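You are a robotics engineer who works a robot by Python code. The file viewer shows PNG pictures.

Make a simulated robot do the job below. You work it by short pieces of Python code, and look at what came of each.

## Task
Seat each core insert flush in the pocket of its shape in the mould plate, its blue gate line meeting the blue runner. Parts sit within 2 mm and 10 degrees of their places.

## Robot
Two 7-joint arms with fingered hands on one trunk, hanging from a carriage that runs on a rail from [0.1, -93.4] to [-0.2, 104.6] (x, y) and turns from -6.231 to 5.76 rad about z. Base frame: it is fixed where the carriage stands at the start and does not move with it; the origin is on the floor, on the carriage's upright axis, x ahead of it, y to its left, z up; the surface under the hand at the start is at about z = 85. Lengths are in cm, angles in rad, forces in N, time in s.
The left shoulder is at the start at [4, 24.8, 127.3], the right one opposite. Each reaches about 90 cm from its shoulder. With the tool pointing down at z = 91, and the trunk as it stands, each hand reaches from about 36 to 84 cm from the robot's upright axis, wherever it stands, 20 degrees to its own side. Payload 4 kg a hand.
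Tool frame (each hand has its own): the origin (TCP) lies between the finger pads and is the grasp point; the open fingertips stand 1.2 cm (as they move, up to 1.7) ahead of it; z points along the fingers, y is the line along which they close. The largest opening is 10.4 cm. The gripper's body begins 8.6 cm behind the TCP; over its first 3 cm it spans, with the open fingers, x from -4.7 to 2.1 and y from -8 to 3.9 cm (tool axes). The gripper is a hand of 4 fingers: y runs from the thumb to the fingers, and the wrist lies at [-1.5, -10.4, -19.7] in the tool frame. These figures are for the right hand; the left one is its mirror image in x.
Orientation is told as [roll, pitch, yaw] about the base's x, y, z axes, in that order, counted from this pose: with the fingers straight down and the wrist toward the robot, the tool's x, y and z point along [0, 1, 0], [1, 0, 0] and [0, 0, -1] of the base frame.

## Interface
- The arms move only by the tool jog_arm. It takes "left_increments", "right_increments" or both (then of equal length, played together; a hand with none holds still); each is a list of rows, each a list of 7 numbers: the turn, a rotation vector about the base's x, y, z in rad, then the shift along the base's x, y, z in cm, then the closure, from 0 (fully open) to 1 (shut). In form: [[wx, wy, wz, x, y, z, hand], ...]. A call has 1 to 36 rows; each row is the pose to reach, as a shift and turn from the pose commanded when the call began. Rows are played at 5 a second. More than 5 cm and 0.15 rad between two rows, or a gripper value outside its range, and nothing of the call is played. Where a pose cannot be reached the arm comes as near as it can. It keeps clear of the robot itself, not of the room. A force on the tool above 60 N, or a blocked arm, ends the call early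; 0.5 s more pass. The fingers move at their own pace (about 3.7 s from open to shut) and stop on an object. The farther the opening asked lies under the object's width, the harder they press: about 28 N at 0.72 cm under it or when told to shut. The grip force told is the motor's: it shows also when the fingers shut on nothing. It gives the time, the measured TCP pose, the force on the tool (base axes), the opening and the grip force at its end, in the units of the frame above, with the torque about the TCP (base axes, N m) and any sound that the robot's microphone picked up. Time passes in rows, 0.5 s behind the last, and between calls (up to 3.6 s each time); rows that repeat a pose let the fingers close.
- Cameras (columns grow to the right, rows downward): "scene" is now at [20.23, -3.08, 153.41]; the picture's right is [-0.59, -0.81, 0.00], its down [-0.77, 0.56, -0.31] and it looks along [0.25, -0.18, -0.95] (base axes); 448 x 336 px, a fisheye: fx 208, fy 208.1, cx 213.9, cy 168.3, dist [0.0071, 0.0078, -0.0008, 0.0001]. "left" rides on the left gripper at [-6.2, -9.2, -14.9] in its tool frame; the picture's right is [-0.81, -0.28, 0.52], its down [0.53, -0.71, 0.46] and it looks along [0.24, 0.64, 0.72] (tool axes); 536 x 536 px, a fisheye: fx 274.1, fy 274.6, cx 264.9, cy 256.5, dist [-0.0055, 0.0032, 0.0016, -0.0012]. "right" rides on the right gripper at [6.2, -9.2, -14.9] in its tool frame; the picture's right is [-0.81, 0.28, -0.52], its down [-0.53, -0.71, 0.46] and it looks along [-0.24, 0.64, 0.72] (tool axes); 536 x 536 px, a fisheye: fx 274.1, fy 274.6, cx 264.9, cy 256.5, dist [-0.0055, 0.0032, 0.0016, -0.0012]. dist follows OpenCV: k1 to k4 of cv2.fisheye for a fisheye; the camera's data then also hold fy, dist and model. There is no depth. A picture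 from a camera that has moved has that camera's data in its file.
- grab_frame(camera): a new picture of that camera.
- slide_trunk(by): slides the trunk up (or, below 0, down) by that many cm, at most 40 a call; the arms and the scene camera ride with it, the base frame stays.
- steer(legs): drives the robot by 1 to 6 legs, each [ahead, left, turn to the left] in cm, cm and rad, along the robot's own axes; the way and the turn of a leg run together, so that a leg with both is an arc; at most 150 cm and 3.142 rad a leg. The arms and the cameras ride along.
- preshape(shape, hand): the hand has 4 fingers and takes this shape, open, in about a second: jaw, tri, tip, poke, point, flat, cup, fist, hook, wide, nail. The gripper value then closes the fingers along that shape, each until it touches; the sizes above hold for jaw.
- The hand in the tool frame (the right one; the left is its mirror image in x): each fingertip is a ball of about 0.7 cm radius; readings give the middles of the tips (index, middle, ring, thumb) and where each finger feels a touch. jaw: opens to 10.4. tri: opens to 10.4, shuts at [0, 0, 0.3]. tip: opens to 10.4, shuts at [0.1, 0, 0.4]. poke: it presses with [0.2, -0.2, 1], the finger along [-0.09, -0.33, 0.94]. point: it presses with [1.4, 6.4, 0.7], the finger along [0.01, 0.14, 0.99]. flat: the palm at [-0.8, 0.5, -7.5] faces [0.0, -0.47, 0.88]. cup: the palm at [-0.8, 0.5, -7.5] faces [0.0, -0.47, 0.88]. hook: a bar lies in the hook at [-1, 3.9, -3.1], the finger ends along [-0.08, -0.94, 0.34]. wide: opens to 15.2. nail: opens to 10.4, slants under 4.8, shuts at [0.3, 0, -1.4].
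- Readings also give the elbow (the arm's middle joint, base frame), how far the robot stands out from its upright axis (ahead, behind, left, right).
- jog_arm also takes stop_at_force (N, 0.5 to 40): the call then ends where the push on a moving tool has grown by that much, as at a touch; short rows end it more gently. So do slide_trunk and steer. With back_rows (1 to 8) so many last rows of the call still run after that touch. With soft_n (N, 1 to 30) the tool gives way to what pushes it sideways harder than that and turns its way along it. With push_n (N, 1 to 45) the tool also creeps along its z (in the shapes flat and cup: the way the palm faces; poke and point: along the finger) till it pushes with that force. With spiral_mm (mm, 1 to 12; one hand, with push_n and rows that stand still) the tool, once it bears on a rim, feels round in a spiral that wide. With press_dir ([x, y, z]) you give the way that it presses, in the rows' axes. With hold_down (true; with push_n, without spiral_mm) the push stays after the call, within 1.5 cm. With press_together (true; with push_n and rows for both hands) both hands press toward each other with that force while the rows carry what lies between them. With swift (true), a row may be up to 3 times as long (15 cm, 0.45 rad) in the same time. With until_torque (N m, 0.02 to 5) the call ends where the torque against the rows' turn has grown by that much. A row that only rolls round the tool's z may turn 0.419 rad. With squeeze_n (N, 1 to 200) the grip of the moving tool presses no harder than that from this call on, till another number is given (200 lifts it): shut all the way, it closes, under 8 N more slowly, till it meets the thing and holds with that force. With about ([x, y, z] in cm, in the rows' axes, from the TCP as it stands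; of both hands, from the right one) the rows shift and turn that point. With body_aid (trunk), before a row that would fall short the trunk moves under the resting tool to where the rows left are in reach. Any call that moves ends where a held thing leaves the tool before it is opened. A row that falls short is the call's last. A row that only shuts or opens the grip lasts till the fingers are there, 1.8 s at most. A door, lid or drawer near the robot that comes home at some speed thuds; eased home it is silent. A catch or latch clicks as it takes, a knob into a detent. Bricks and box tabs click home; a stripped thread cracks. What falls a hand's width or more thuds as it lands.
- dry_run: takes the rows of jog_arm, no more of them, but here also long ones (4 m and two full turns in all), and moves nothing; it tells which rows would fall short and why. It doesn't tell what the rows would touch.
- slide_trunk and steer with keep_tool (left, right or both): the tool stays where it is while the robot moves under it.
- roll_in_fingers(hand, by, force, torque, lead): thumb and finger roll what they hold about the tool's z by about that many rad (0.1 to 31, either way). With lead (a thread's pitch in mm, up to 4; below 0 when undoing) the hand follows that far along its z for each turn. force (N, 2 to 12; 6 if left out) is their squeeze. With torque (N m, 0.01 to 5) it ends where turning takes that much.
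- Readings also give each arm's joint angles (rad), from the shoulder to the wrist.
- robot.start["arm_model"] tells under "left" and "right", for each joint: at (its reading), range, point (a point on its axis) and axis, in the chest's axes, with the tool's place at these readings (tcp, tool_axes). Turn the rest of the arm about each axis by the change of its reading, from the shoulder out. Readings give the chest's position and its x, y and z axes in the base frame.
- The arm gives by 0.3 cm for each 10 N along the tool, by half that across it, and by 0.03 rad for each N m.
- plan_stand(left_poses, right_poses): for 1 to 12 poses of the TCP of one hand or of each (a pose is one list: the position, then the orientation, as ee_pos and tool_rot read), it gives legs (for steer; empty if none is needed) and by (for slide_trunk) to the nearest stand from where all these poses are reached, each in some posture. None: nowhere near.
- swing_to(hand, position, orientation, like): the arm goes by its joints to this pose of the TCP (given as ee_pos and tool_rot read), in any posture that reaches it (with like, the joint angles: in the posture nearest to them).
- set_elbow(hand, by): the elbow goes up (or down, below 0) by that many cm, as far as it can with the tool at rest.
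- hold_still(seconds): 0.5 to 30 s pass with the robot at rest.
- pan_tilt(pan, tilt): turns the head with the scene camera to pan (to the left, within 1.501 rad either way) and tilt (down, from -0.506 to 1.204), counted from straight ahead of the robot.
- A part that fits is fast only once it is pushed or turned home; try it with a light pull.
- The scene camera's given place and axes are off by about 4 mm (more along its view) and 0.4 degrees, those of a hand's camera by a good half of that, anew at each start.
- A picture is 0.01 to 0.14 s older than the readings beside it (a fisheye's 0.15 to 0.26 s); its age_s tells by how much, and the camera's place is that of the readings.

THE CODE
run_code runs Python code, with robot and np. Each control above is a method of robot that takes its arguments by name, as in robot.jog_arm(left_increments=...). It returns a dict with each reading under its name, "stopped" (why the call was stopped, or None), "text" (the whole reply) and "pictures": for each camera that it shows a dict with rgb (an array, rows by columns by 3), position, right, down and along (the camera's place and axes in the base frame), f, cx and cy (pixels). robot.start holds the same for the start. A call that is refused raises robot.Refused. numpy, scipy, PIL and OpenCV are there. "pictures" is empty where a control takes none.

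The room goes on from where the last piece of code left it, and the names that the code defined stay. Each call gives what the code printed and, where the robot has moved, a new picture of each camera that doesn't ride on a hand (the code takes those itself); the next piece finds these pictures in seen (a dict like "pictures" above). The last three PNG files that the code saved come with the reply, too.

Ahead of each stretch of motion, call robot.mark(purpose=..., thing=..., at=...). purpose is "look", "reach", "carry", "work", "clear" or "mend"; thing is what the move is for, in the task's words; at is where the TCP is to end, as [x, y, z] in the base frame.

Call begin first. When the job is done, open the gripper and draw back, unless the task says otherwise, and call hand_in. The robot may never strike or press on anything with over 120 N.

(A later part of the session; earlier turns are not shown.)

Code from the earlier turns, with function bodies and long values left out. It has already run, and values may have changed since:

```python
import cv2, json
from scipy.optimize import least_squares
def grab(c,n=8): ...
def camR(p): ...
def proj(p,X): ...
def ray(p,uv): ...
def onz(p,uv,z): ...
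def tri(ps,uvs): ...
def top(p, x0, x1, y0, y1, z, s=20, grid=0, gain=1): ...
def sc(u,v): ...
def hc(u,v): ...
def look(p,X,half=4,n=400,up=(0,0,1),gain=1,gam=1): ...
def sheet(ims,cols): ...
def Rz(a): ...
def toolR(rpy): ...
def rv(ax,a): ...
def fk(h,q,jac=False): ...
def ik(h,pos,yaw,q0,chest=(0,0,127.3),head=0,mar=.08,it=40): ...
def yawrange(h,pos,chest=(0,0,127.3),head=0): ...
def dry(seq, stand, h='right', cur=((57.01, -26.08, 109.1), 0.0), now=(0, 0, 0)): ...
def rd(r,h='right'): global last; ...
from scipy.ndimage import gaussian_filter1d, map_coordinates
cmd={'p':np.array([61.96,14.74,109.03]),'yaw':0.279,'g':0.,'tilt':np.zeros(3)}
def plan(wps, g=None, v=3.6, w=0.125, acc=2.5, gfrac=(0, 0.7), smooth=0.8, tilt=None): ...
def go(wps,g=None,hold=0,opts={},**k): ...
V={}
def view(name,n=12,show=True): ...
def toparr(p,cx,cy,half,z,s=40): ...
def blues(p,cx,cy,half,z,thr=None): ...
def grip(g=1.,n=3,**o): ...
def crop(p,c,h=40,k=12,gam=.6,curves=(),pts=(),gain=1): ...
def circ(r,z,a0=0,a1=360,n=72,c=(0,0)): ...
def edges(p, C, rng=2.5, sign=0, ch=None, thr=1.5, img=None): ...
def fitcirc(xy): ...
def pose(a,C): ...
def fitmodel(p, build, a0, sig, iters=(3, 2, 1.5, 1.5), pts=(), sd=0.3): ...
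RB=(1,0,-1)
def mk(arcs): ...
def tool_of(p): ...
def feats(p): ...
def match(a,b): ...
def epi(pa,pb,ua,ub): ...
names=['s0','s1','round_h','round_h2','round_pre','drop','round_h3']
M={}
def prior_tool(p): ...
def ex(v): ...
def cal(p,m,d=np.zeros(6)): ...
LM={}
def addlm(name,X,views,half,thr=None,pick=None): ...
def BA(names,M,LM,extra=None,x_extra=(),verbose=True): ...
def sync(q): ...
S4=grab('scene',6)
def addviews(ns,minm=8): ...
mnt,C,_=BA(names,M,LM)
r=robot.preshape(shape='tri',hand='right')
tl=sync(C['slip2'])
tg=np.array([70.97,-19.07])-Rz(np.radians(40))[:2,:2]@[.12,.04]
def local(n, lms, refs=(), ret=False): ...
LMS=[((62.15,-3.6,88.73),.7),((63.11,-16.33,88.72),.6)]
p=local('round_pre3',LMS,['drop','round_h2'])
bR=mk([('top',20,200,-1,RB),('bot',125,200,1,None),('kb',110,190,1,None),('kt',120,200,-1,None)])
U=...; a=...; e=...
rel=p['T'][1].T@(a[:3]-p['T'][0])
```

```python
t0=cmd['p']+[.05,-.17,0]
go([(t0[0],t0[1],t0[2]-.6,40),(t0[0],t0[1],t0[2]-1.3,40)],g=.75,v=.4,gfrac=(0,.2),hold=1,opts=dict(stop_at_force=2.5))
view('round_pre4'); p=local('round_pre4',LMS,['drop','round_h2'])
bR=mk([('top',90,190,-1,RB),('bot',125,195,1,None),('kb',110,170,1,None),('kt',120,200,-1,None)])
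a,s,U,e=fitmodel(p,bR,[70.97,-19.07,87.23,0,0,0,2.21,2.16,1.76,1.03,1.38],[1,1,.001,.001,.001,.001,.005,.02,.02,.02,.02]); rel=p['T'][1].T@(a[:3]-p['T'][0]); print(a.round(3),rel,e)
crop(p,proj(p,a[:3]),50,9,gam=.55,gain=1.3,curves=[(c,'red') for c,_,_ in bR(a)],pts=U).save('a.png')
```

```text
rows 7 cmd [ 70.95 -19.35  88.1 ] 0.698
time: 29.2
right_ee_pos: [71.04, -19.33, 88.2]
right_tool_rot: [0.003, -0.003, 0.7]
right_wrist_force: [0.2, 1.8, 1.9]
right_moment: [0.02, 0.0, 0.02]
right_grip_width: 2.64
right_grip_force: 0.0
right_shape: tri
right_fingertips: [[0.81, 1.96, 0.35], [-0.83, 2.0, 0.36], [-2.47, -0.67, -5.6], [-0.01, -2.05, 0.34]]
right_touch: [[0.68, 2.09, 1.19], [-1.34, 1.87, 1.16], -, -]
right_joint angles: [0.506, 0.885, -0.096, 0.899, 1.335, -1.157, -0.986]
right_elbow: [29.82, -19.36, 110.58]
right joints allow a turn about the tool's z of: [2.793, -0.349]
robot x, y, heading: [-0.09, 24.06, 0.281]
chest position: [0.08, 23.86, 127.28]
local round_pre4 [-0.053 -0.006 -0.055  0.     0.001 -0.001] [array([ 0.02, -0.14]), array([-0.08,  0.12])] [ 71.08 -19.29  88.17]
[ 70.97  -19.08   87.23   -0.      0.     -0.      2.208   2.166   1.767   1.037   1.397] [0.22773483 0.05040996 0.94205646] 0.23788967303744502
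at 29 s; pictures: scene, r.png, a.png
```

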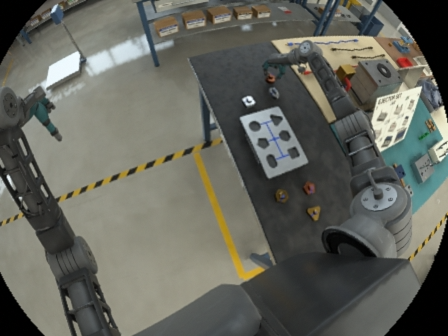

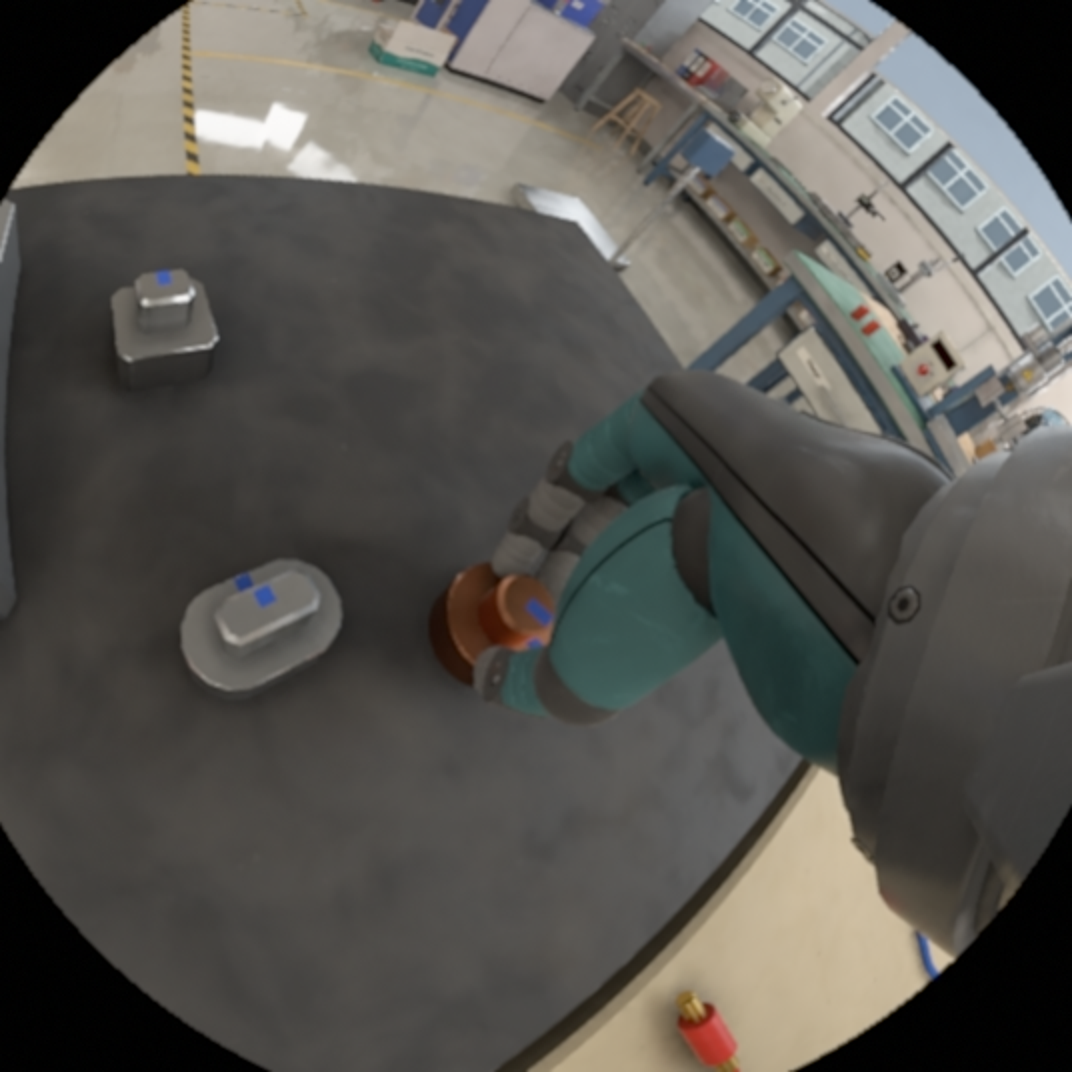

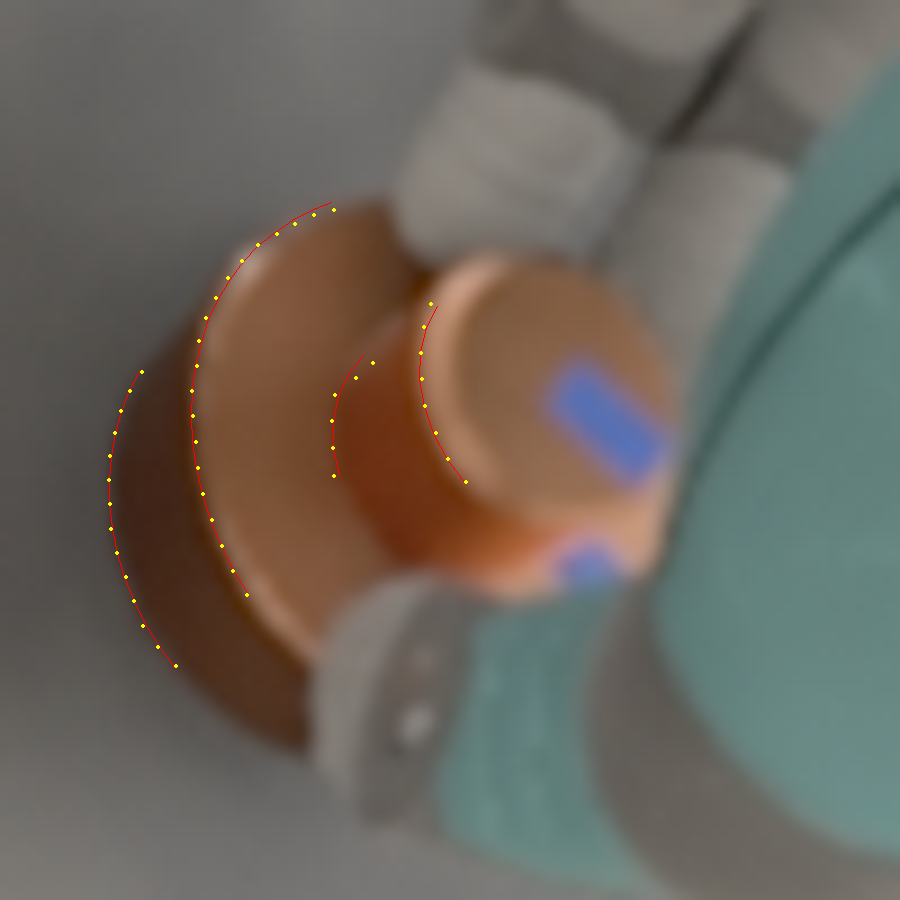

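```python
d=[-.06,.08,.2]
r=robot.jog_arm(right_increments=[[0,0,0,*d,.75]]+[[0,0,0,*d,.865]]*5,squeeze_n=7); rd(r); cmd['p']+=d; cmd['g']=.865
def chk(n):
    view(n); p=local(n,LMS,['drop','round_h2'])
    bR=mk([('top',100,235,-1,None),('bot',125,235,1,None)])
    a,s,U,e=fitmodel(p,bR,[70.97,-19.07,p['T'][0][2]-1.1,0,0,0,2.21,2.16,1.76,1.03,1.38],[1,1,.05,.1,.1,.001,.005,.005,.005,.02,.02],iters=(5,3,2,1.5,1.5)); rel=p['T'][1].T@(a[:3]-p['T'][0]); print(a.round(3),rel,e)
    crop(p,proj(p,a[:3]),50,9,gam=.55,gain=1.3,curves=[(c,'red') for c,_,_ in bR(a)],pts=U).save('a.png')
chk('round_g3')
```

```text
time: 31.3
right_ee_pos: [70.98, -19.31, 88.2]
right_tool_rot: [0.006, -0.004, 0.696]
right_wrist_force: [0.2, -0.2, -0.4]
right_mean force: [0.3, 0.22, 0.07]
right_moment: [-0.04, 0.03, -0.01]
right_grip_width: 1.74
right_grip_force: 6.8
right_shape: tri
right_fingertips: [[0.85, 1.42, 0.41], [-0.91, 1.4, 0.36], [-2.44, -0.52, -6.45], [0.02, -1.58, 0.16]]
right_touch: [[0.54, 0.99, 0.33], [-0.44, 1.08, 0.4], -, [-0.04, -0.98, 0.25]]
right_joint angles: [0.501, 0.887, -0.096, 0.909, 1.335, -1.157, -0.977]
right_elbow: [29.54, -19.18, 110.54]
right joints allow a turn about the tool's z of: [2.618, -0.349]
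robot x, y, heading: [-0.09, 24.06, 0.281]
chest position: [0.06, 23.88, 127.27]
local round_g3 [-0.052  0.063  0.04  -0.001  0.001  0.   ] [array([ 0.02, -0.18]), array([-0.12,  0.04])] [ 70.97 -19.19  88.24]
[ 70.8   -19.192  87.166   0.003   0.009  -0.      2.212   2.16    1.76    1.03    1.38 ] [ 0.10603576 -0.13313374  1.07458393] 0.17403461929041444
at 31 s; pictures: scene, r.png, a.png
```

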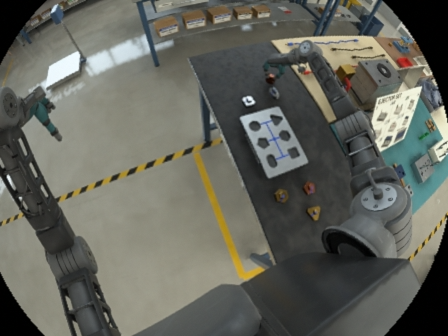

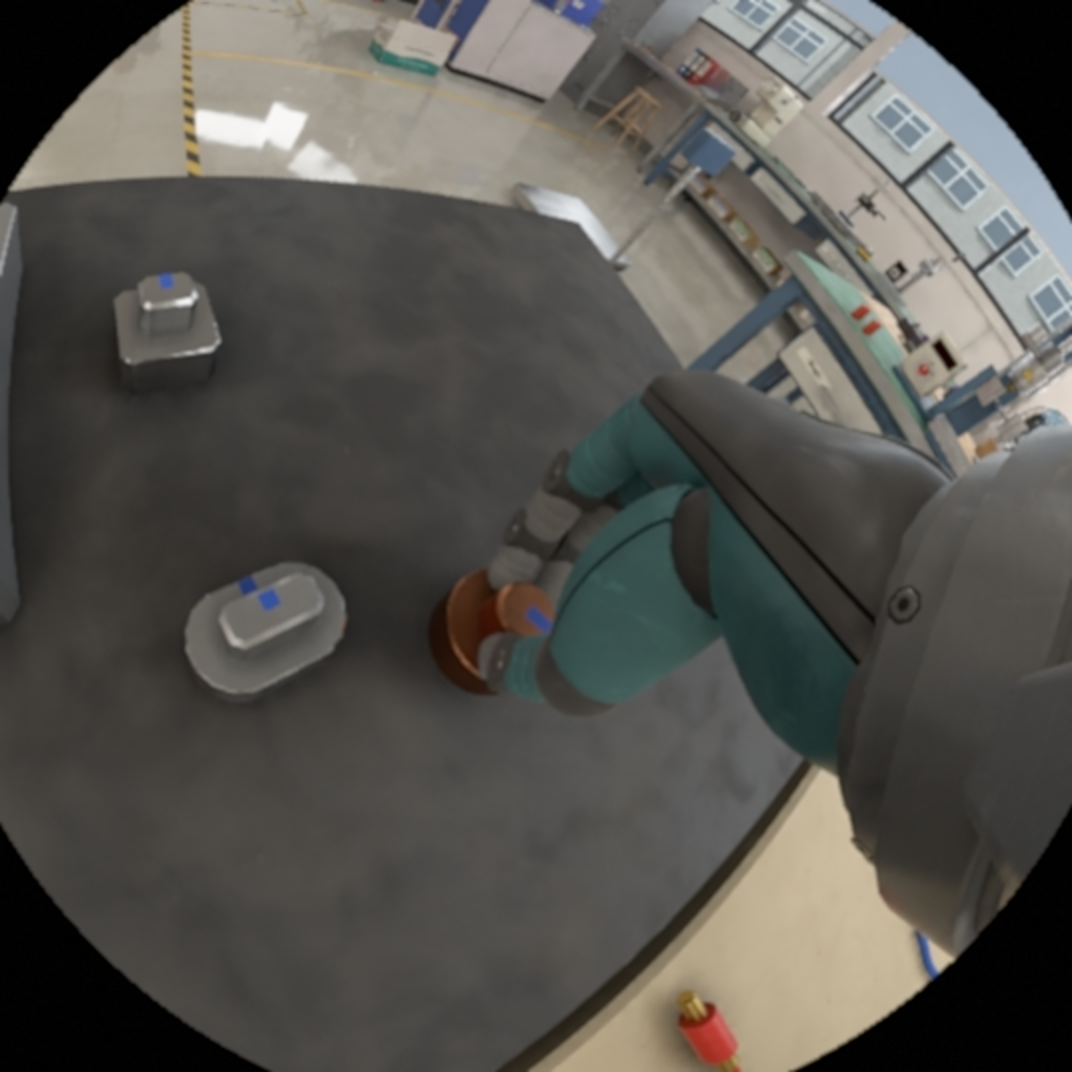

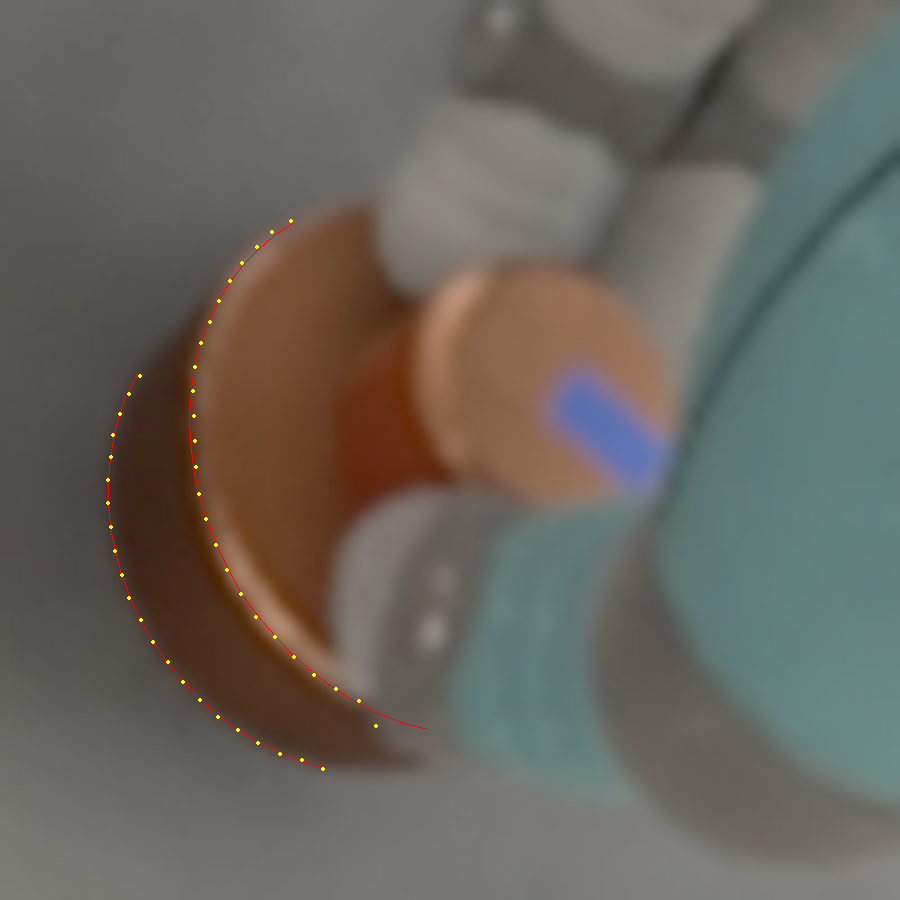

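```python
robot.mark(purpose='carry',thing='round core insert',at=[50,-.6,90.2])
go([(*cmd['p'][:2],cmd['p'][2]+2,40)],v=.8,acc=1.5,hold=3)
chk('round_l3')
```

```text
rows 7 cmd [ 70.89 -19.27  90.3 ] 0.698
time: 32.8
right_ee_pos: [70.78, -19.27, 90.27]
right_tool_rot: [0.006, -0.004, 0.696]
right_wrist_force: [-0.4, 0.0, -2.4]
right_mean force: [0.05, 0.03, -3.03]
right_moment: [0.03, 0.0, 0.01]
right_grip_width: 1.73
right_grip_force: 6.6
right_shape: tri
right_fingertips: [[0.85, 1.42, 0.41], [-0.91, 1.4, 0.36], [-2.63, -0.37, -6.49], [0.02, -1.58, 0.16]]
right_touch: [[0.52, 1.06, 0.39], [-0.51, 1.13, 0.39], -, [0.03, -1.01, 0.33]]
right_joint angles: [0.49, 0.913, -0.084, 0.963, 1.337, -1.185, -0.934]
right_elbow: [29.28, -20.05, 111.08]
right joints allow a turn about the tool's z of: [2.793, -0.349]
robot x, y, heading: [-0.09, 24.06, 0.281]
chest position: [0.05, 23.88, 127.27]
local round_l3 [-0.005  0.043 -0.047 -0.     0.002 -0.   ] [array([-0.1 , -0.12]), array([0., 0.])] [ 70.84 -19.2   90.25]
[ 70.651 -19.208  89.168   0.001   0.021  -0.      2.212   2.16    1.76    1.03    1.38 ] [ 0.10630654 -0.14959556  1.08366608] 0.18833680266853098
at 33 s; pictures: scene, r.png, a.png
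```

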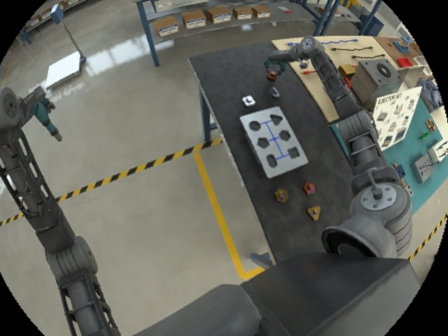

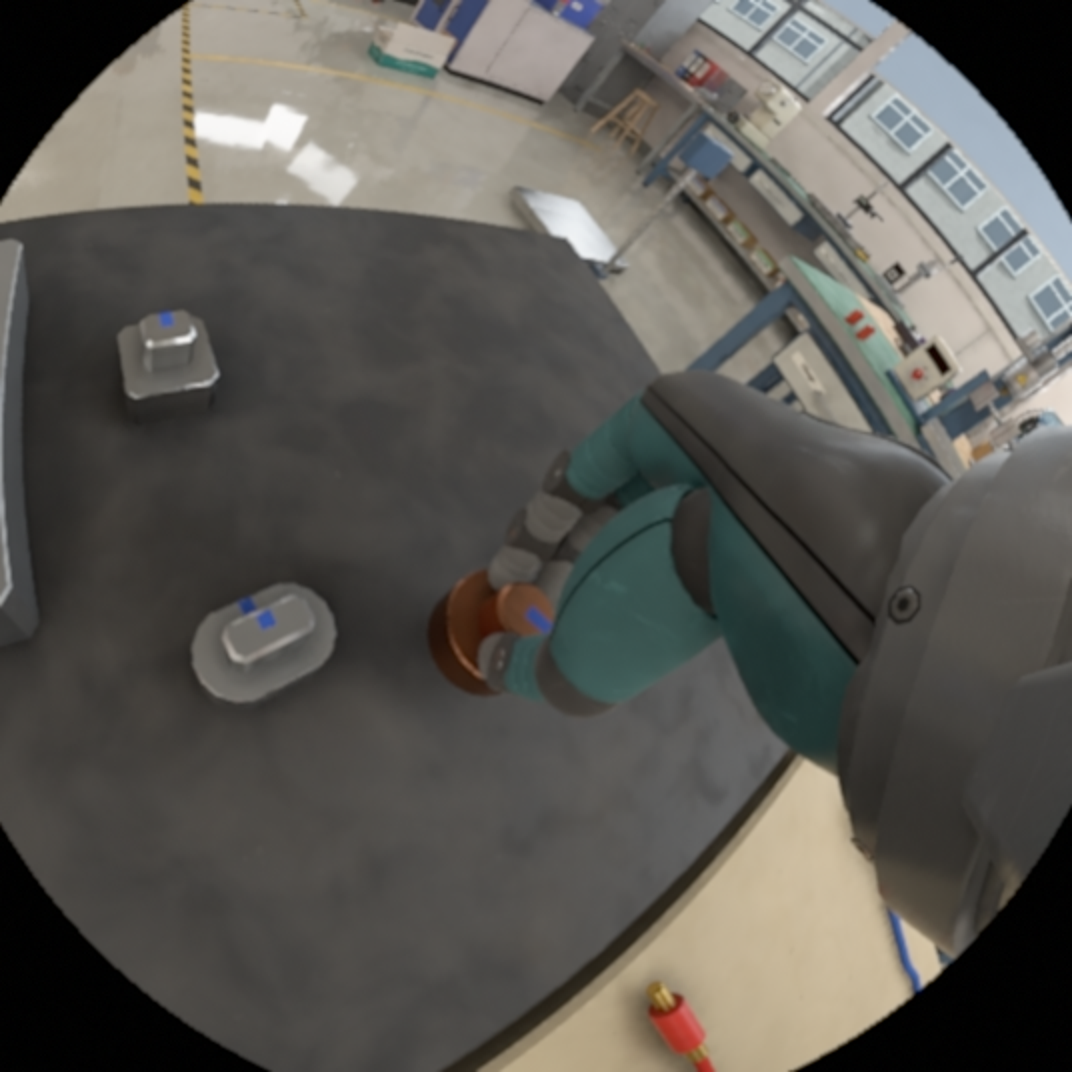

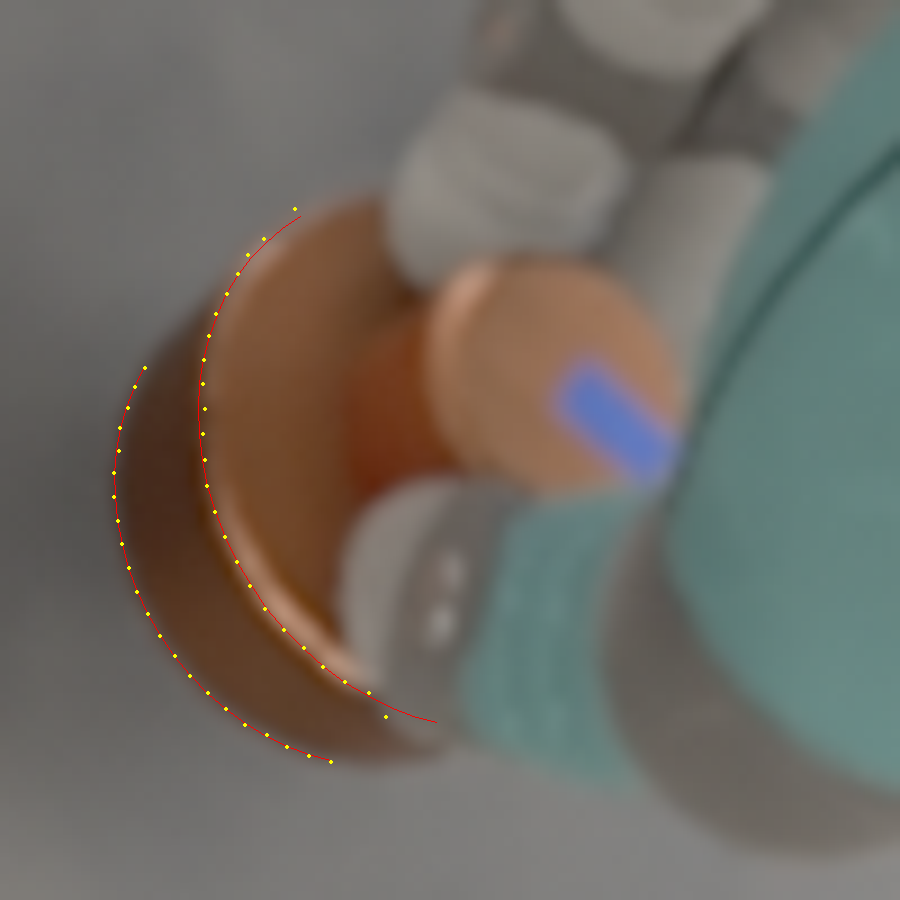

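```python
p=C['round_l3']; bb=blues(p,70.9,-19.55,.75,90.67,thr=20); print(bb)
ga=bb[0][1]-180; yw=40+(-90-ga); print(ga,yw); assert 2<yw<15
go([(70.2,-18.7,94,40),(64,-13.5,95.3,31),(50.2,-.85,94.3,yw)],v=2.4,acc=3,hold=1)
view('round_o2'); p=cal(V['round_o2'],mnt)
top(p,30,58,-16,6,89.15,40,2,1.2).save('a.png')
```

```text
[(array([ 71.03982054, -19.6647896 ,  90.67      ]), np.float64(117.57426145743342), array([0.49990885, 1.0020753 ]))]
-62.42573854256658 12.425738542566577
rows 17 cmd [50.2  -0.85 94.3 ] 0.217
time: 36.6
right_ee_pos: [50.19, -0.84, 94.29]
right_tool_rot: [0.0, -0.003, 0.22]
right_wrist_force: [-0.8, 0.2, -2.0]
right_moment: [0.04, -0.02, -0.02]
right_grip_width: 1.67
right_grip_force: 6.9
right_shape: tri
right_fingertips: [[0.85, 1.42, 0.41], [-0.91, 1.4, 0.36], [-2.63, -0.37, -6.49], [-0.02, -1.6, 0.35]]
right_touch: [[0.54, 1.06, 0.4], [-0.58, 1.06, 0.4], -, [-0.13, -1.0, 0.33]]
right_joint angles: [-0.422, 0.862, 0.269, 2.311, 0.637, -1.237, 0.48]
right_elbow: [11.91, -24.68, 107.35]
right joints allow a turn about the tool's z of: [1.047, -3.84]
robot x, y, heading: [-0.09, 24.06, 0.281]
chest position: [-0.0, 24.03, 127.35]
at 37 s; pictures: scene, r.png, a.png
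```

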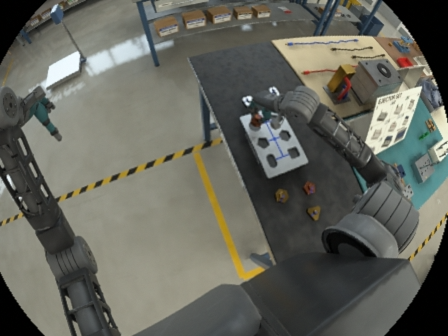

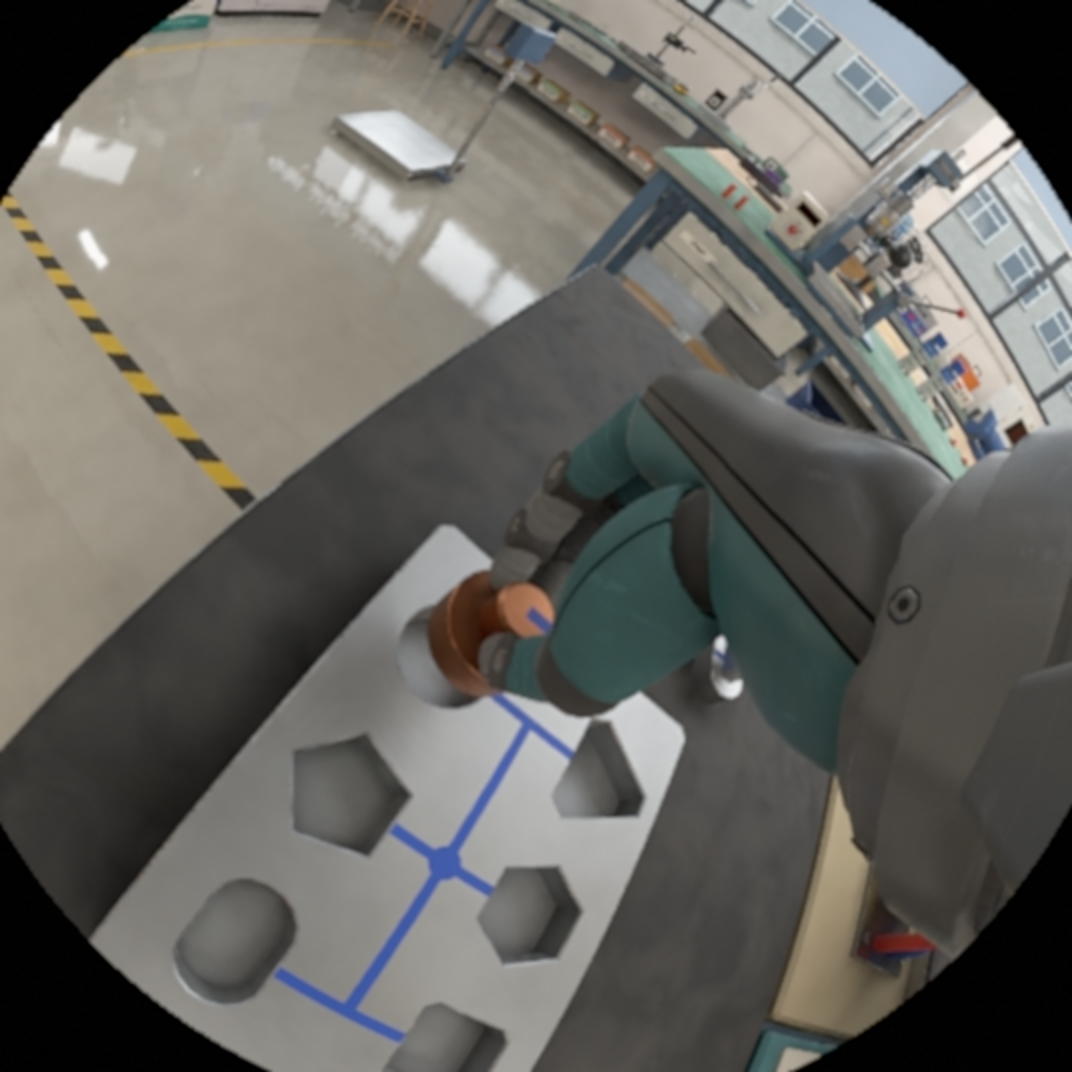

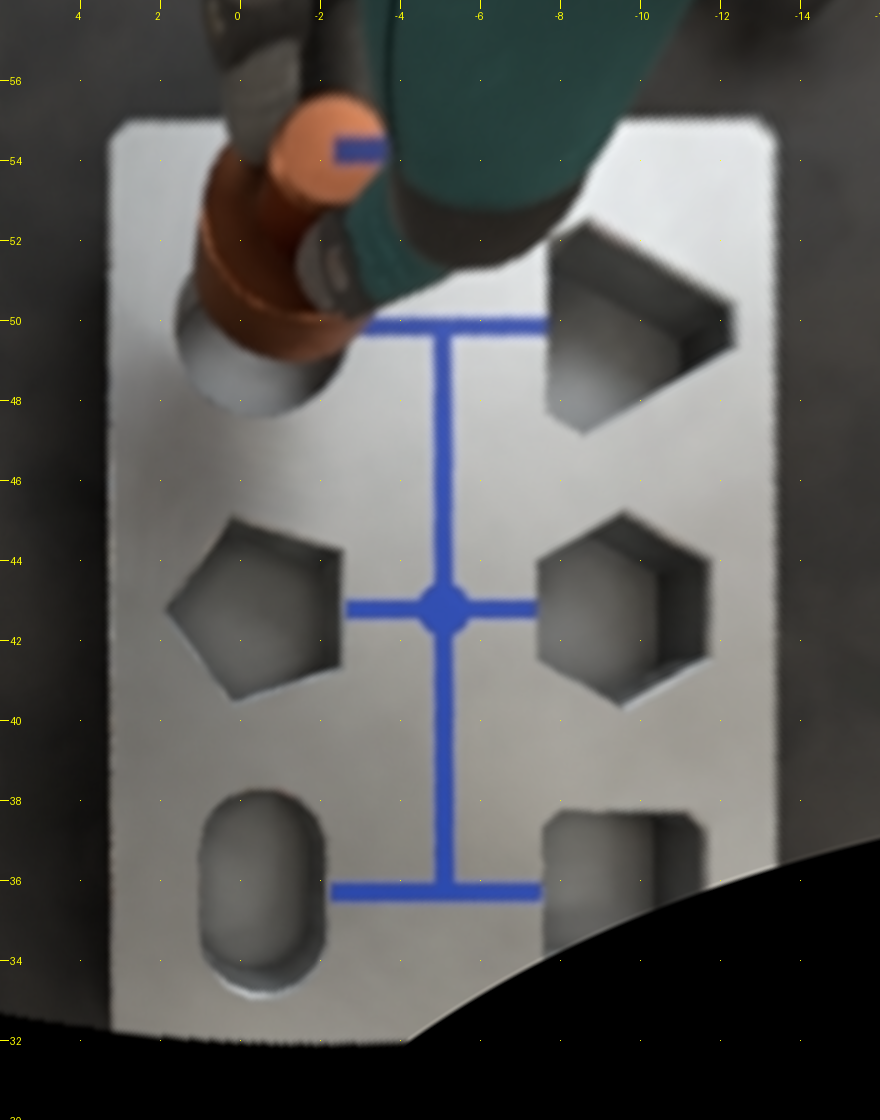

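```python
def pl(g,Q):
    Q=np.asarray(Q,float); return np.c_[Q[:,:2]@Rz(g[3])[:2,:2].T+g[:2],np.full(len(Q),g[2])]
def seg(a,b,n): return np.linspace(a,b,n)
def runner(g):
    P_=g[4]; o=[seg((1.1,0),(P_-.7,0),14),seg((-1.1,0),(-P_+.7,0),14)]
    for x in(-P_,0,P_):
        for sg in(1,-1): o.append(seg((x,sg*(1. if x==0 else .7)),(x,sg*1.95),5))
    return [pl(g,q) for q in o]
def valid(u):
    i=np.clip(np.round(u*2).astype(int),0,1071); return (mask2[i[:,1],i[:,0]]>0)&(u>6).all(1)&(u<529).all(1)
mask2=np.zeros((1072,1072),np.uint8); cv2.circle(mask2,(530,513),600,255,-1)
cv2.fillPoly(mask2,[np.array([(1072,400),(950,440),(720,350),(640,370),(510,470),(420,600),(420,670),(480,705),(600,730),(700,680),(820,800),(850,950),(1072,1000)],np.int32)],0)
def runobs(q,g):
    bl=(q['rgb'][...,2]-q['rgb'][...,0]); lum=q['rgb'][...,1]; out=[]
    for c in runner(g):
        u=proj(q,c); t=np.gradient(u,axis=0); t/=np.linalg.norm(t,axis=1)[:,None]; nn=np.c_[-t[:,1],t[:,0]]
        s=np.arange(-7,7.01,.2); Q=u[:,None]+s[None,:,None]*nn[:,None]; pr=map_coordinates(bl,[Q[...,1],Q[...,0]],order=1,mode='nearest')
        base=np.linspace(pr[:,:3].mean(1),pr[:,-3:].mean(1),len(s)).T; pr=pr-base; mx=pr.max(1); w=np.clip(pr-.3*mx[:,None],0,.4*np.abs(mx[:,None]))+1e-9
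        o=(w*s).sum(1)/w.sum(1); ok=(mx>35)&valid(u)&valid(Q[:,0])&valid(Q[:,-1]); out.append((u+o[:,None]*nn,nn,ok))
    return out
def runres(q,g,ob,sd=.3):
    r=np.concatenate([((proj(q,c)-u)*nn).sum(1)[ok] for c,(u,nn,ok) in zip(runner(g),ob)])/sd; return np.sign(r)*np.sqrt(2*np.log1p(r*r/2))
G=np.array([42.85,-5.15,89.15,0,7.1]); addviews(['round_o2'])
RO={n:runobs(C.get(n) or cal(V[n],mnt),G) for n in('s0','s1','drop','round_o2')}
mnt,C2,G=BA(names,M,LM,lambda C,g:np.concatenate([runres(C[n],g,RO[n]) for n in RO]),G); C.update(C2)
print(G,[(runres(C[n],G,RO[n]).std()*.3).round(2) for n in RO])
p=C['round_o2']
sheet([top(C[n],39,56,-14,4,G[2],40,1,1.1) for n in('drop','round_o2')],2).save('b.png')
for n,a0,a1 in [('drop',0,360),('round_o2',75,240)]:
    q=C[n]; u,nn,st,ok=edges(q,circ(2.2,G[2],a0,a1,60,pl(G,[(G[4],4.5)])[0]),3,1); print(n,fitcirc(onz(q,u[ok],G[2])[:,:2]))
print(pl(G,[(G[4],4.5)]))
bR=mk([('top',75,205,-1,None),('bot',97,210,1,None)])
a,s,U,e=fitmodel(p,bR,[*(p['T'][0]+p['T'][1]@[.1,-.14,1.08]),0,0,0,2.21,2.16,1.76,1.03,1.38],[1,1,.03,.1,.1,.001,.005,.005,.005,.02,.02]); print(a.round(3),p['T'][1].T@(a[:3]-p['T'][0]),e,'bottom',pose(a,[0,0,-2]),p['T'][0])
crop(p,proj(p,a[:3])+[-10,5],55,8,gam=.7,curves=[(c,'red') for c,_,_ in bR(a)],pts=U).save('a.png')
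```

```text
mount [-0.0298  0.0477 -0.0094  0.0035 -0.0056 -0.0012] [0.0625 0.0627 0.1499 0.0009 0.0008 0.0011]
[[-0.037 -0.045 -0.059 -0.001 -0.     0.001]
 [ 0.075 -0.027  0.046 -0.    -0.001  0.   ]
 [-0.017  0.014 -0.119  0.001  0.001  0.   ]
 [ 0.005  0.066  0.058  0.001  0.     0.   ]
 [ 0.022 -0.016  0.057 -0.    -0.    -0.   ]
 [-0.041  0.017  0.008 -0.    -0.    -0.   ]
 [-0.056 -0.017 -0.075 -0.    -0.    -0.   ]
 [ 0.058  0.013  0.083  0.001  0.001 -0.001]
 [ 0.011  0.01   0.031 -0.     0.    -0.001]
 [-0.019 -0.017 -0.029 -0.     0.     0.   ]]
sqk [62.64 -3.9  88.71] [np.float64(0.21), np.float64(0.09), np.float64(0.07), np.float64(0.06)]
obk [ 63.1  -16.33  88.72] [np.float64(0.19), np.float64(0.14), np.float64(0.04), np.float64(0.18), np.float64(0.04), np.float64(0.07), np.float64(0.15)]
sqk2 [62.12 -3.61 88.73] [np.float64(0.05), np.float64(0.05), np.float64(0.17), np.float64(0.16)]
[42.77374094 -5.25587776 88.77096374  0.00347266  7.19108596] [np.float64(0.07), np.float64(0.07), np.float64(0.03), np.float64(0.05)]
drop (array([49.974, -0.666,  2.189]), np.float64(0.015))
round_o2 (array([49.836, -0.591,  2.171]), np.float64(0.033))
[[49.94915662 -0.73093277 88.77096374]]
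[50.03  -0.77  93.248  0.022  0.009  0.     2.21   2.16   1.76   1.03   1.38 ] [ 0.11598739 -0.1705564   1.07948658] 0.1498925157755343 bottom [50.01095406 -0.72660316 91.24893624] [50.21930812 -0.84605321 94.32823391]
at 37 s; pictures: b.png, a.png
```

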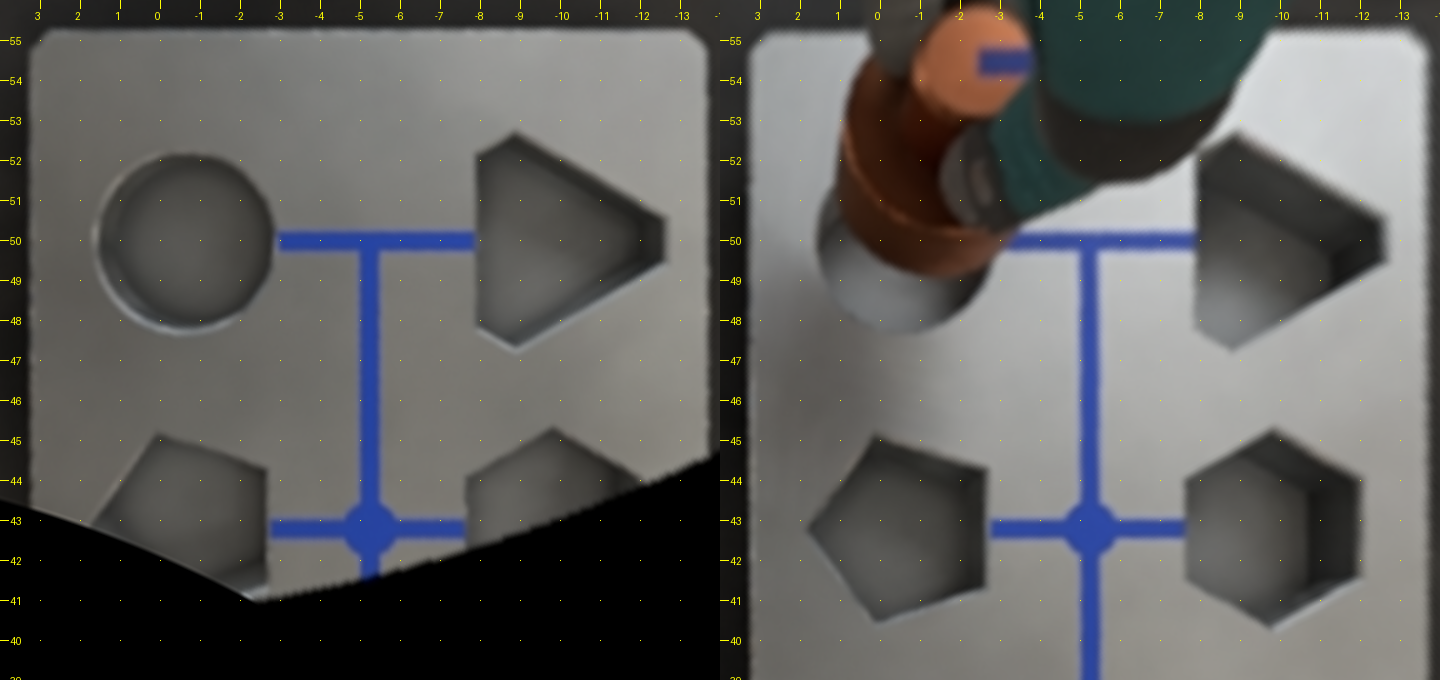

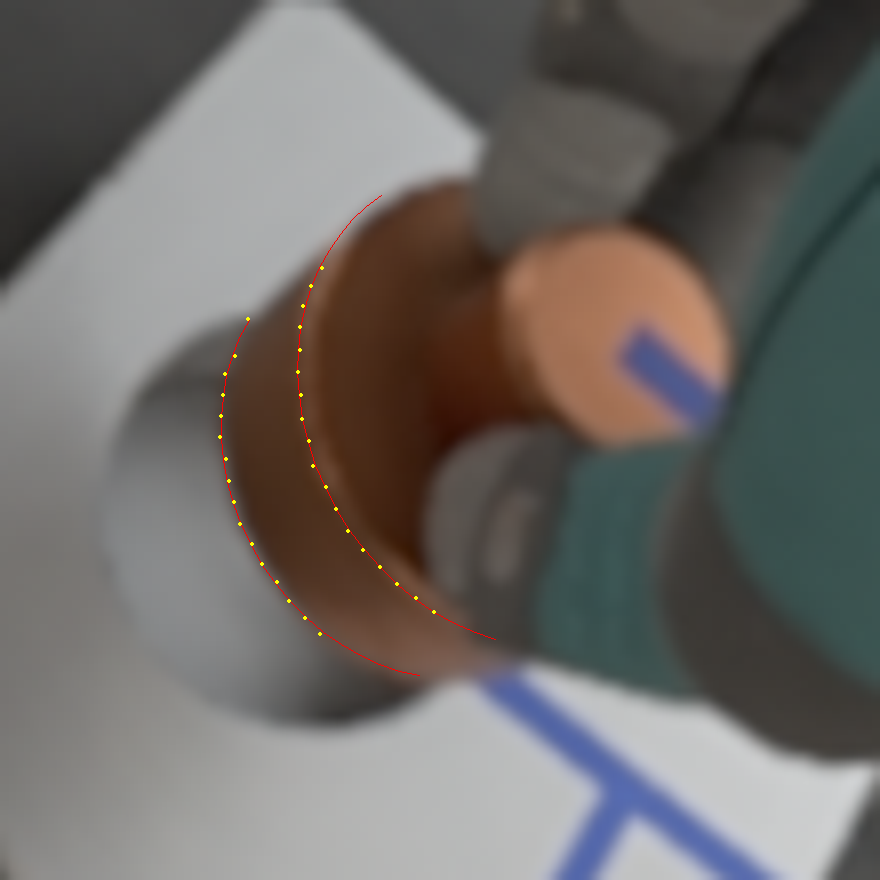

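```python
def localP(n):
    p=V[n]; d=np.zeros(6)
    for k in range(2):
        ob=runobs(cal(p,mnt,d),G)
        f=least_squares(lambda d:np.r_[d/[.06,.06,.06,.001,.001,.001],runres(cal(p,mnt,d),G,ob)],d,x_scale='jac'); d=f.x
    C[n]=cal(p,mnt,d); print('localP',n,d.round(3),len(f.fun)-6,(f.fun[6:].std()*.3).round(2),C[n]['T'][0].round(2)); return C[n]
def rel(dx,dy,dz,dyaw=0): return (*(cmd['p']+[dx,dy,dz]),np.degrees(cmd['yaw'])+dyaw)
PK={'round':(1,1),'pent':(0,1),'oblong':(-1,1),'tri':(1,-1),'hex':(0,-1),'square':(-1,-1)}
def pocket(n): return pl(G,[(PK[n][0]*G[4],PK[n][1]*4.6)])[0]
go([rel(-.06,.1,-2.1)],v=.9,acc=2,hold=1)
def chkR(n):
    view(n,show=False); p=localP(n)
    a,s,U,e=fitmodel(p,bR,[*(p['T'][0]+p['T'][1]@[.1,-.16,1.08]),0,0,0,2.21,2.16,1.76,1.03,1.38],[1,1,.03,.1,.1,.001,.005,.005,.005,.02,.02]); print(a.round(3),p['T'][1].T@(a[:3]-p['T'][0]),e,'to go',pocket('round')-pose(a,[0,0,-2]))
    crop(p,proj(p,a[:3])+[-5,5],50,9,gam=.7,curves=[(circ(2.23,G[2],c=pocket('round')),'cyan')],pts=U).save('a.png')
chkR('round_o3')
```

```text
rows 6 cmd [50.14 -0.75 92.2 ] 0.217
time: 37.9
right_ee_pos: [50.31, -0.69, 92.25]
right_tool_rot: [0.0, -0.003, 0.222]
right_wrist_force: [-1.0, 0.0, -2.7]
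right_moment: [-0.02, 0.0, 0.04]
right_grip_width: 1.67
right_grip_force: 6.7
right_shape: tri
right_fingertips: [[0.85, 1.42, 0.41], [-0.91, 1.4, 0.36], [-2.63, -0.37, -6.49], [-0.02, -1.6, 0.35]]
right_touch: [[0.43, 1.03, 0.43], [-0.57, 1.09, 0.4], -, [-0.16, -1.05, 0.21]]
right_joint angles: [-0.429, 0.841, 0.227, 2.281, 0.593, -1.192, 0.476]
right_elbow: [11.75, -24.12, 106.92]
right joints allow a turn about the tool's z of: [1.222, -3.84]
robot x, y, heading: [-0.09, 24.06, 0.281]
chest position: [-0.0, 24.04, 127.35]
localP round_o3 [-0.107  0.051  0.104 -0.     0.     0.   ] 46 0.05 [50.18 -0.66 92.36]
[49.983 -0.594 91.283  0.008  0.015  0.     2.21   2.16   1.76   1.03   1.38 ] [ 0.10303809 -0.1780159   1.07984355] 0.10739541709382942 to go [-0.00502804 -0.05266749 -0.51193482]
at 38 s; pictures: scene, a.png
```

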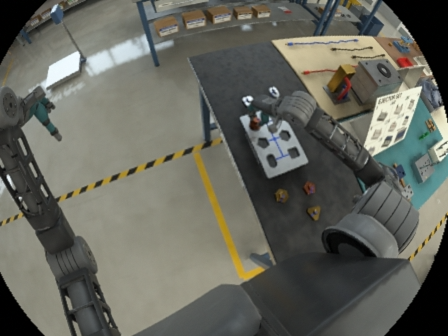

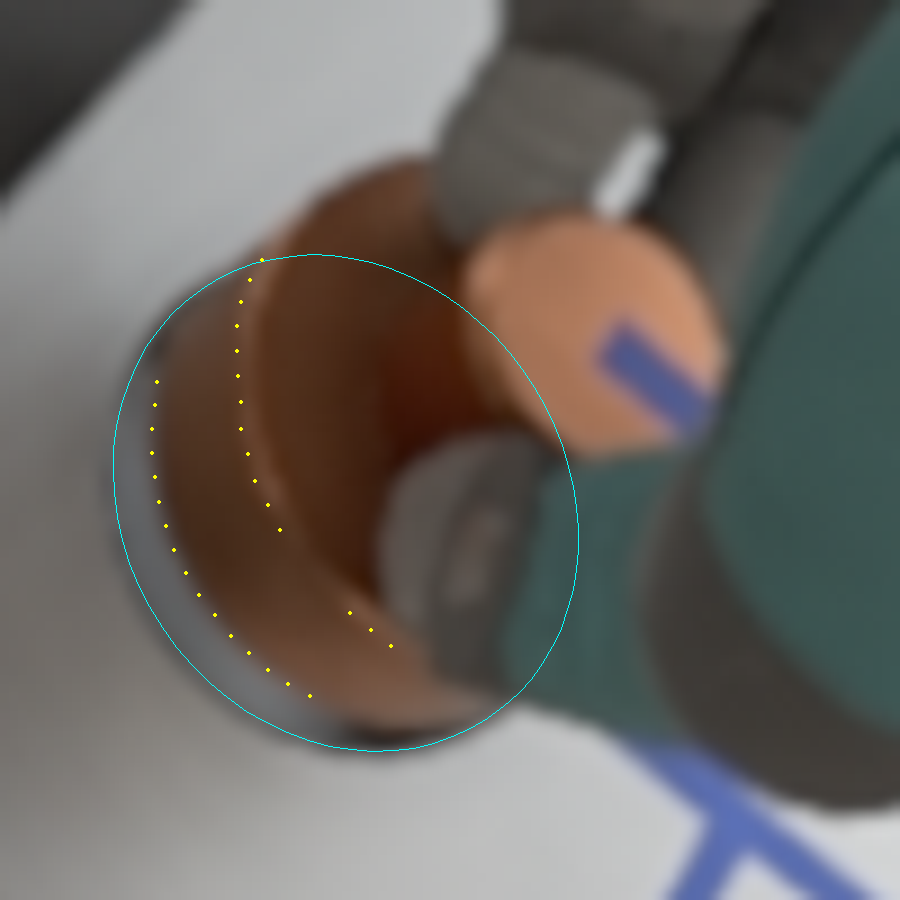

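```python
go([rel(0,-.04,-.3),rel(0,-.04,-2.75)],v=.3,acc=1.5,hold=1,opts=dict(stop_at_force=5.5))
chkR('round_in')
```

```text
STOPPED stopped in row 11 (right hand): the force on the tool changed by as much as was asked; the commanded pose now lies on the row's line, as far along as the tool got
rows 12 cmd [50.21 -0.69 89.96] 0.222
time: 40.7
right_ee_pos: [50.21, -0.69, 89.96]
right_tool_rot: [0.0, -0.003, 0.222]
right_wrist_force: [-0.8, 0.6, -1.2]
right_moment: [0.01, -0.01, -0.01]
right_grip_width: 1.65
right_grip_force: 6.7
right_shape: tri
right_fingertips: [[0.85, 1.42, 0.41], [-0.91, 1.4, 0.36], [-2.63, -0.37, -6.49], [-0.02, -1.6, 0.35]]
right_touch: [[0.51, 0.9, 0.4], [-0.52, 1.09, 0.33], -, [-0.11, -1.05, 0.33]]
right_joint angles: [-0.443, 0.817, 0.188, 2.246, 0.55, -1.138, 0.466]
right_elbow: [10.73, -23.58, 106.18]
right joints allow a turn about the tool's z of: [1.745, -3.665]
robot x, y, heading: [-0.09, 24.06, 0.281]
chest position: [0.01, 24.03, 127.34]
stopped in row 11 (right hand): the force on the tool changed by as much as was asked; the commanded pose now lies on the row's line, as far along as the tool got
localP round_in [-0.079 -0.061 -0.002 -0.    -0.    -0.   ] 41 0.04 [50.12 -0.7  89.86]
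[50.136 -0.715 88.784 -0.147 -0.08  -0.     2.212  2.159  1.76   1.03   1.38 ] [-0.01422067  0.00954191  1.07372446] 0.33641050274998546 to go [-0.34580731  0.37709865  1.95881893]
at 41 s; pictures: scene, a.png
```

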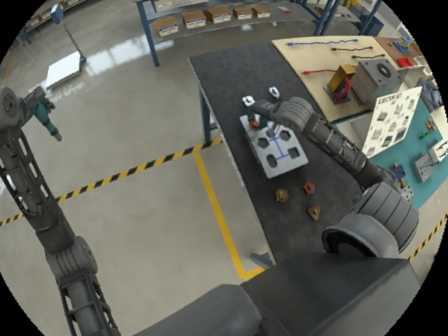

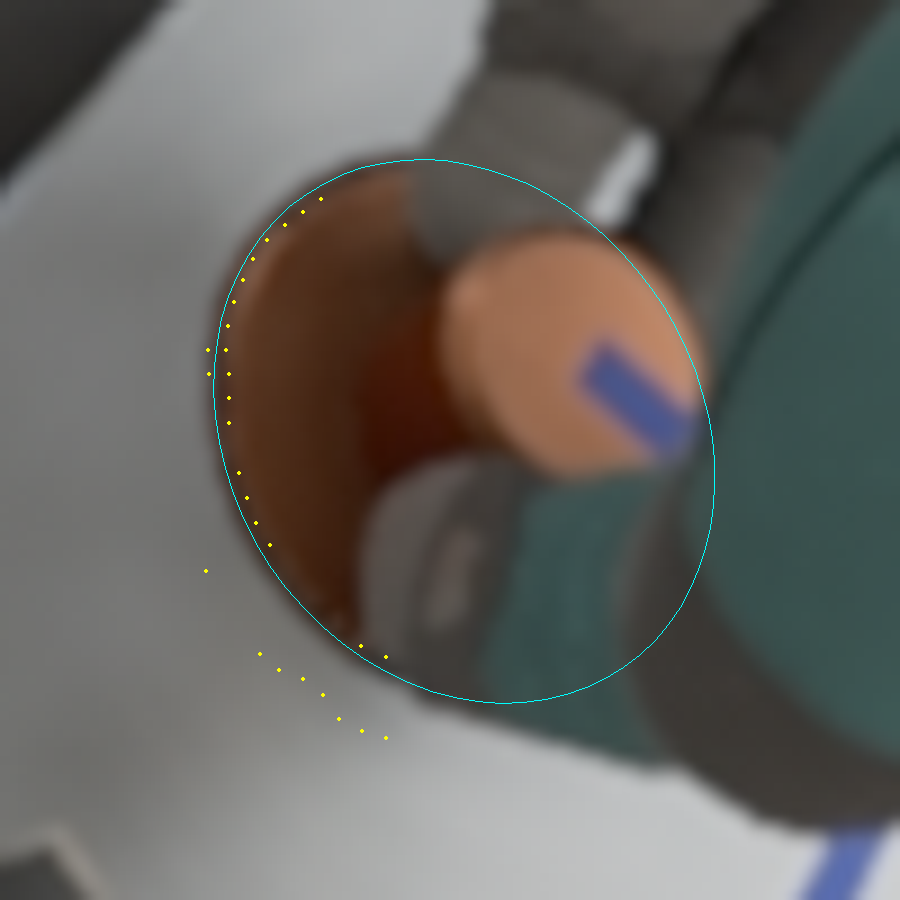

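```python
def release(name,g=.68,up=2.6):
    robot.mark(purpose='clear',thing=name+' core insert',at=[float(v) for v in cmd['p']+[0,0,up]])
    rows=[[0,0,0,0,0,0,g]]+[[0,0,0,0,0,up*f,g] for f in(.15,.55,1.)]
    r=robot.jog_arm(right_increments=rows); cmd['p']=cmd['p']+[0,0,up]; cmd['g']=g; rd(r); assert not r['stopped']
cmd['p']=np.array([50.14,-.72,89.9])
release('round')
robot.mark(purpose='reach',thing='square core insert',at=[62.15,-4,88.25])
go([(56,-2.4,94,50),(62.2,-3.9,92.5,90),(62.2,-3.9,90.6,93)],g=.68,hold=1)
p=cal(view('sq_h'),mnt)
sheet([top(p,58,66,-8,0,z,60,1,1.4) for z in(87.22,88.72)],2).save('a.png')
top(p,46,54,-6,4,88.77,60,1,1.2).save('b.png')
```

```text
time: 42.7
right_ee_pos: [50.26, -0.62, 92.58]
right_tool_rot: [0.0, -0.003, 0.22]
right_wrist_force: [-0.4, -0.3, -0.6]
right_moment: [0.04, 0.01, 0.0]
right_grip_width: 3.36
right_grip_force: 0.1
right_shape: tri
right_fingertips: [[0.89, 2.36, 0.46], [-0.89, 2.39, 0.43], [-2.51, -0.71, -5.47], [-0.01, -2.54, 0.25]]
right_joint angles: [-0.431, 0.841, 0.236, 2.286, 0.6, -1.199, 0.473]
right_elbow: [11.64, -23.98, 106.78]
right joints allow a turn about the tool's z of: [1.745, -3.84]
robot x, y, heading: [-0.09, 24.06, 0.281]
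chest position: [0.02, 24.03, 127.35]
rows 15 cmd [62.2 -3.9 90.6] 1.623
time: 46.0
right_ee_pos: [62.48, -3.85, 90.52]
right_tool_rot: [-0.004, -0.004, 1.618]
right_wrist_force: [-0.1, 0.0, -0.4]
right_moment: [-0.03, 0.01, 0.0]
right_grip_width: 3.36
right_grip_force: 0.1
right_shape: tri
right_fingertips: [[0.89, 2.36, 0.46], [-0.89, 2.39, 0.43], [-2.51, -0.71, -5.47], [-0.01, -2.54, 0.25]]
right_joint angles: [0.485, 0.902, -0.305, 1.255, 1.573, -1.511, -1.407]
right_elbow: [29.48, -19.29, 110.14]
right joints allow a turn about the tool's z of: [2.967, -1.745]
robot x, y, heading: [-0.09, 24.06, 0.281]
chest position: [0.02, 24.03, 127.35]
at 46 s; pictures: scene, r.png, a.png, b.png
```

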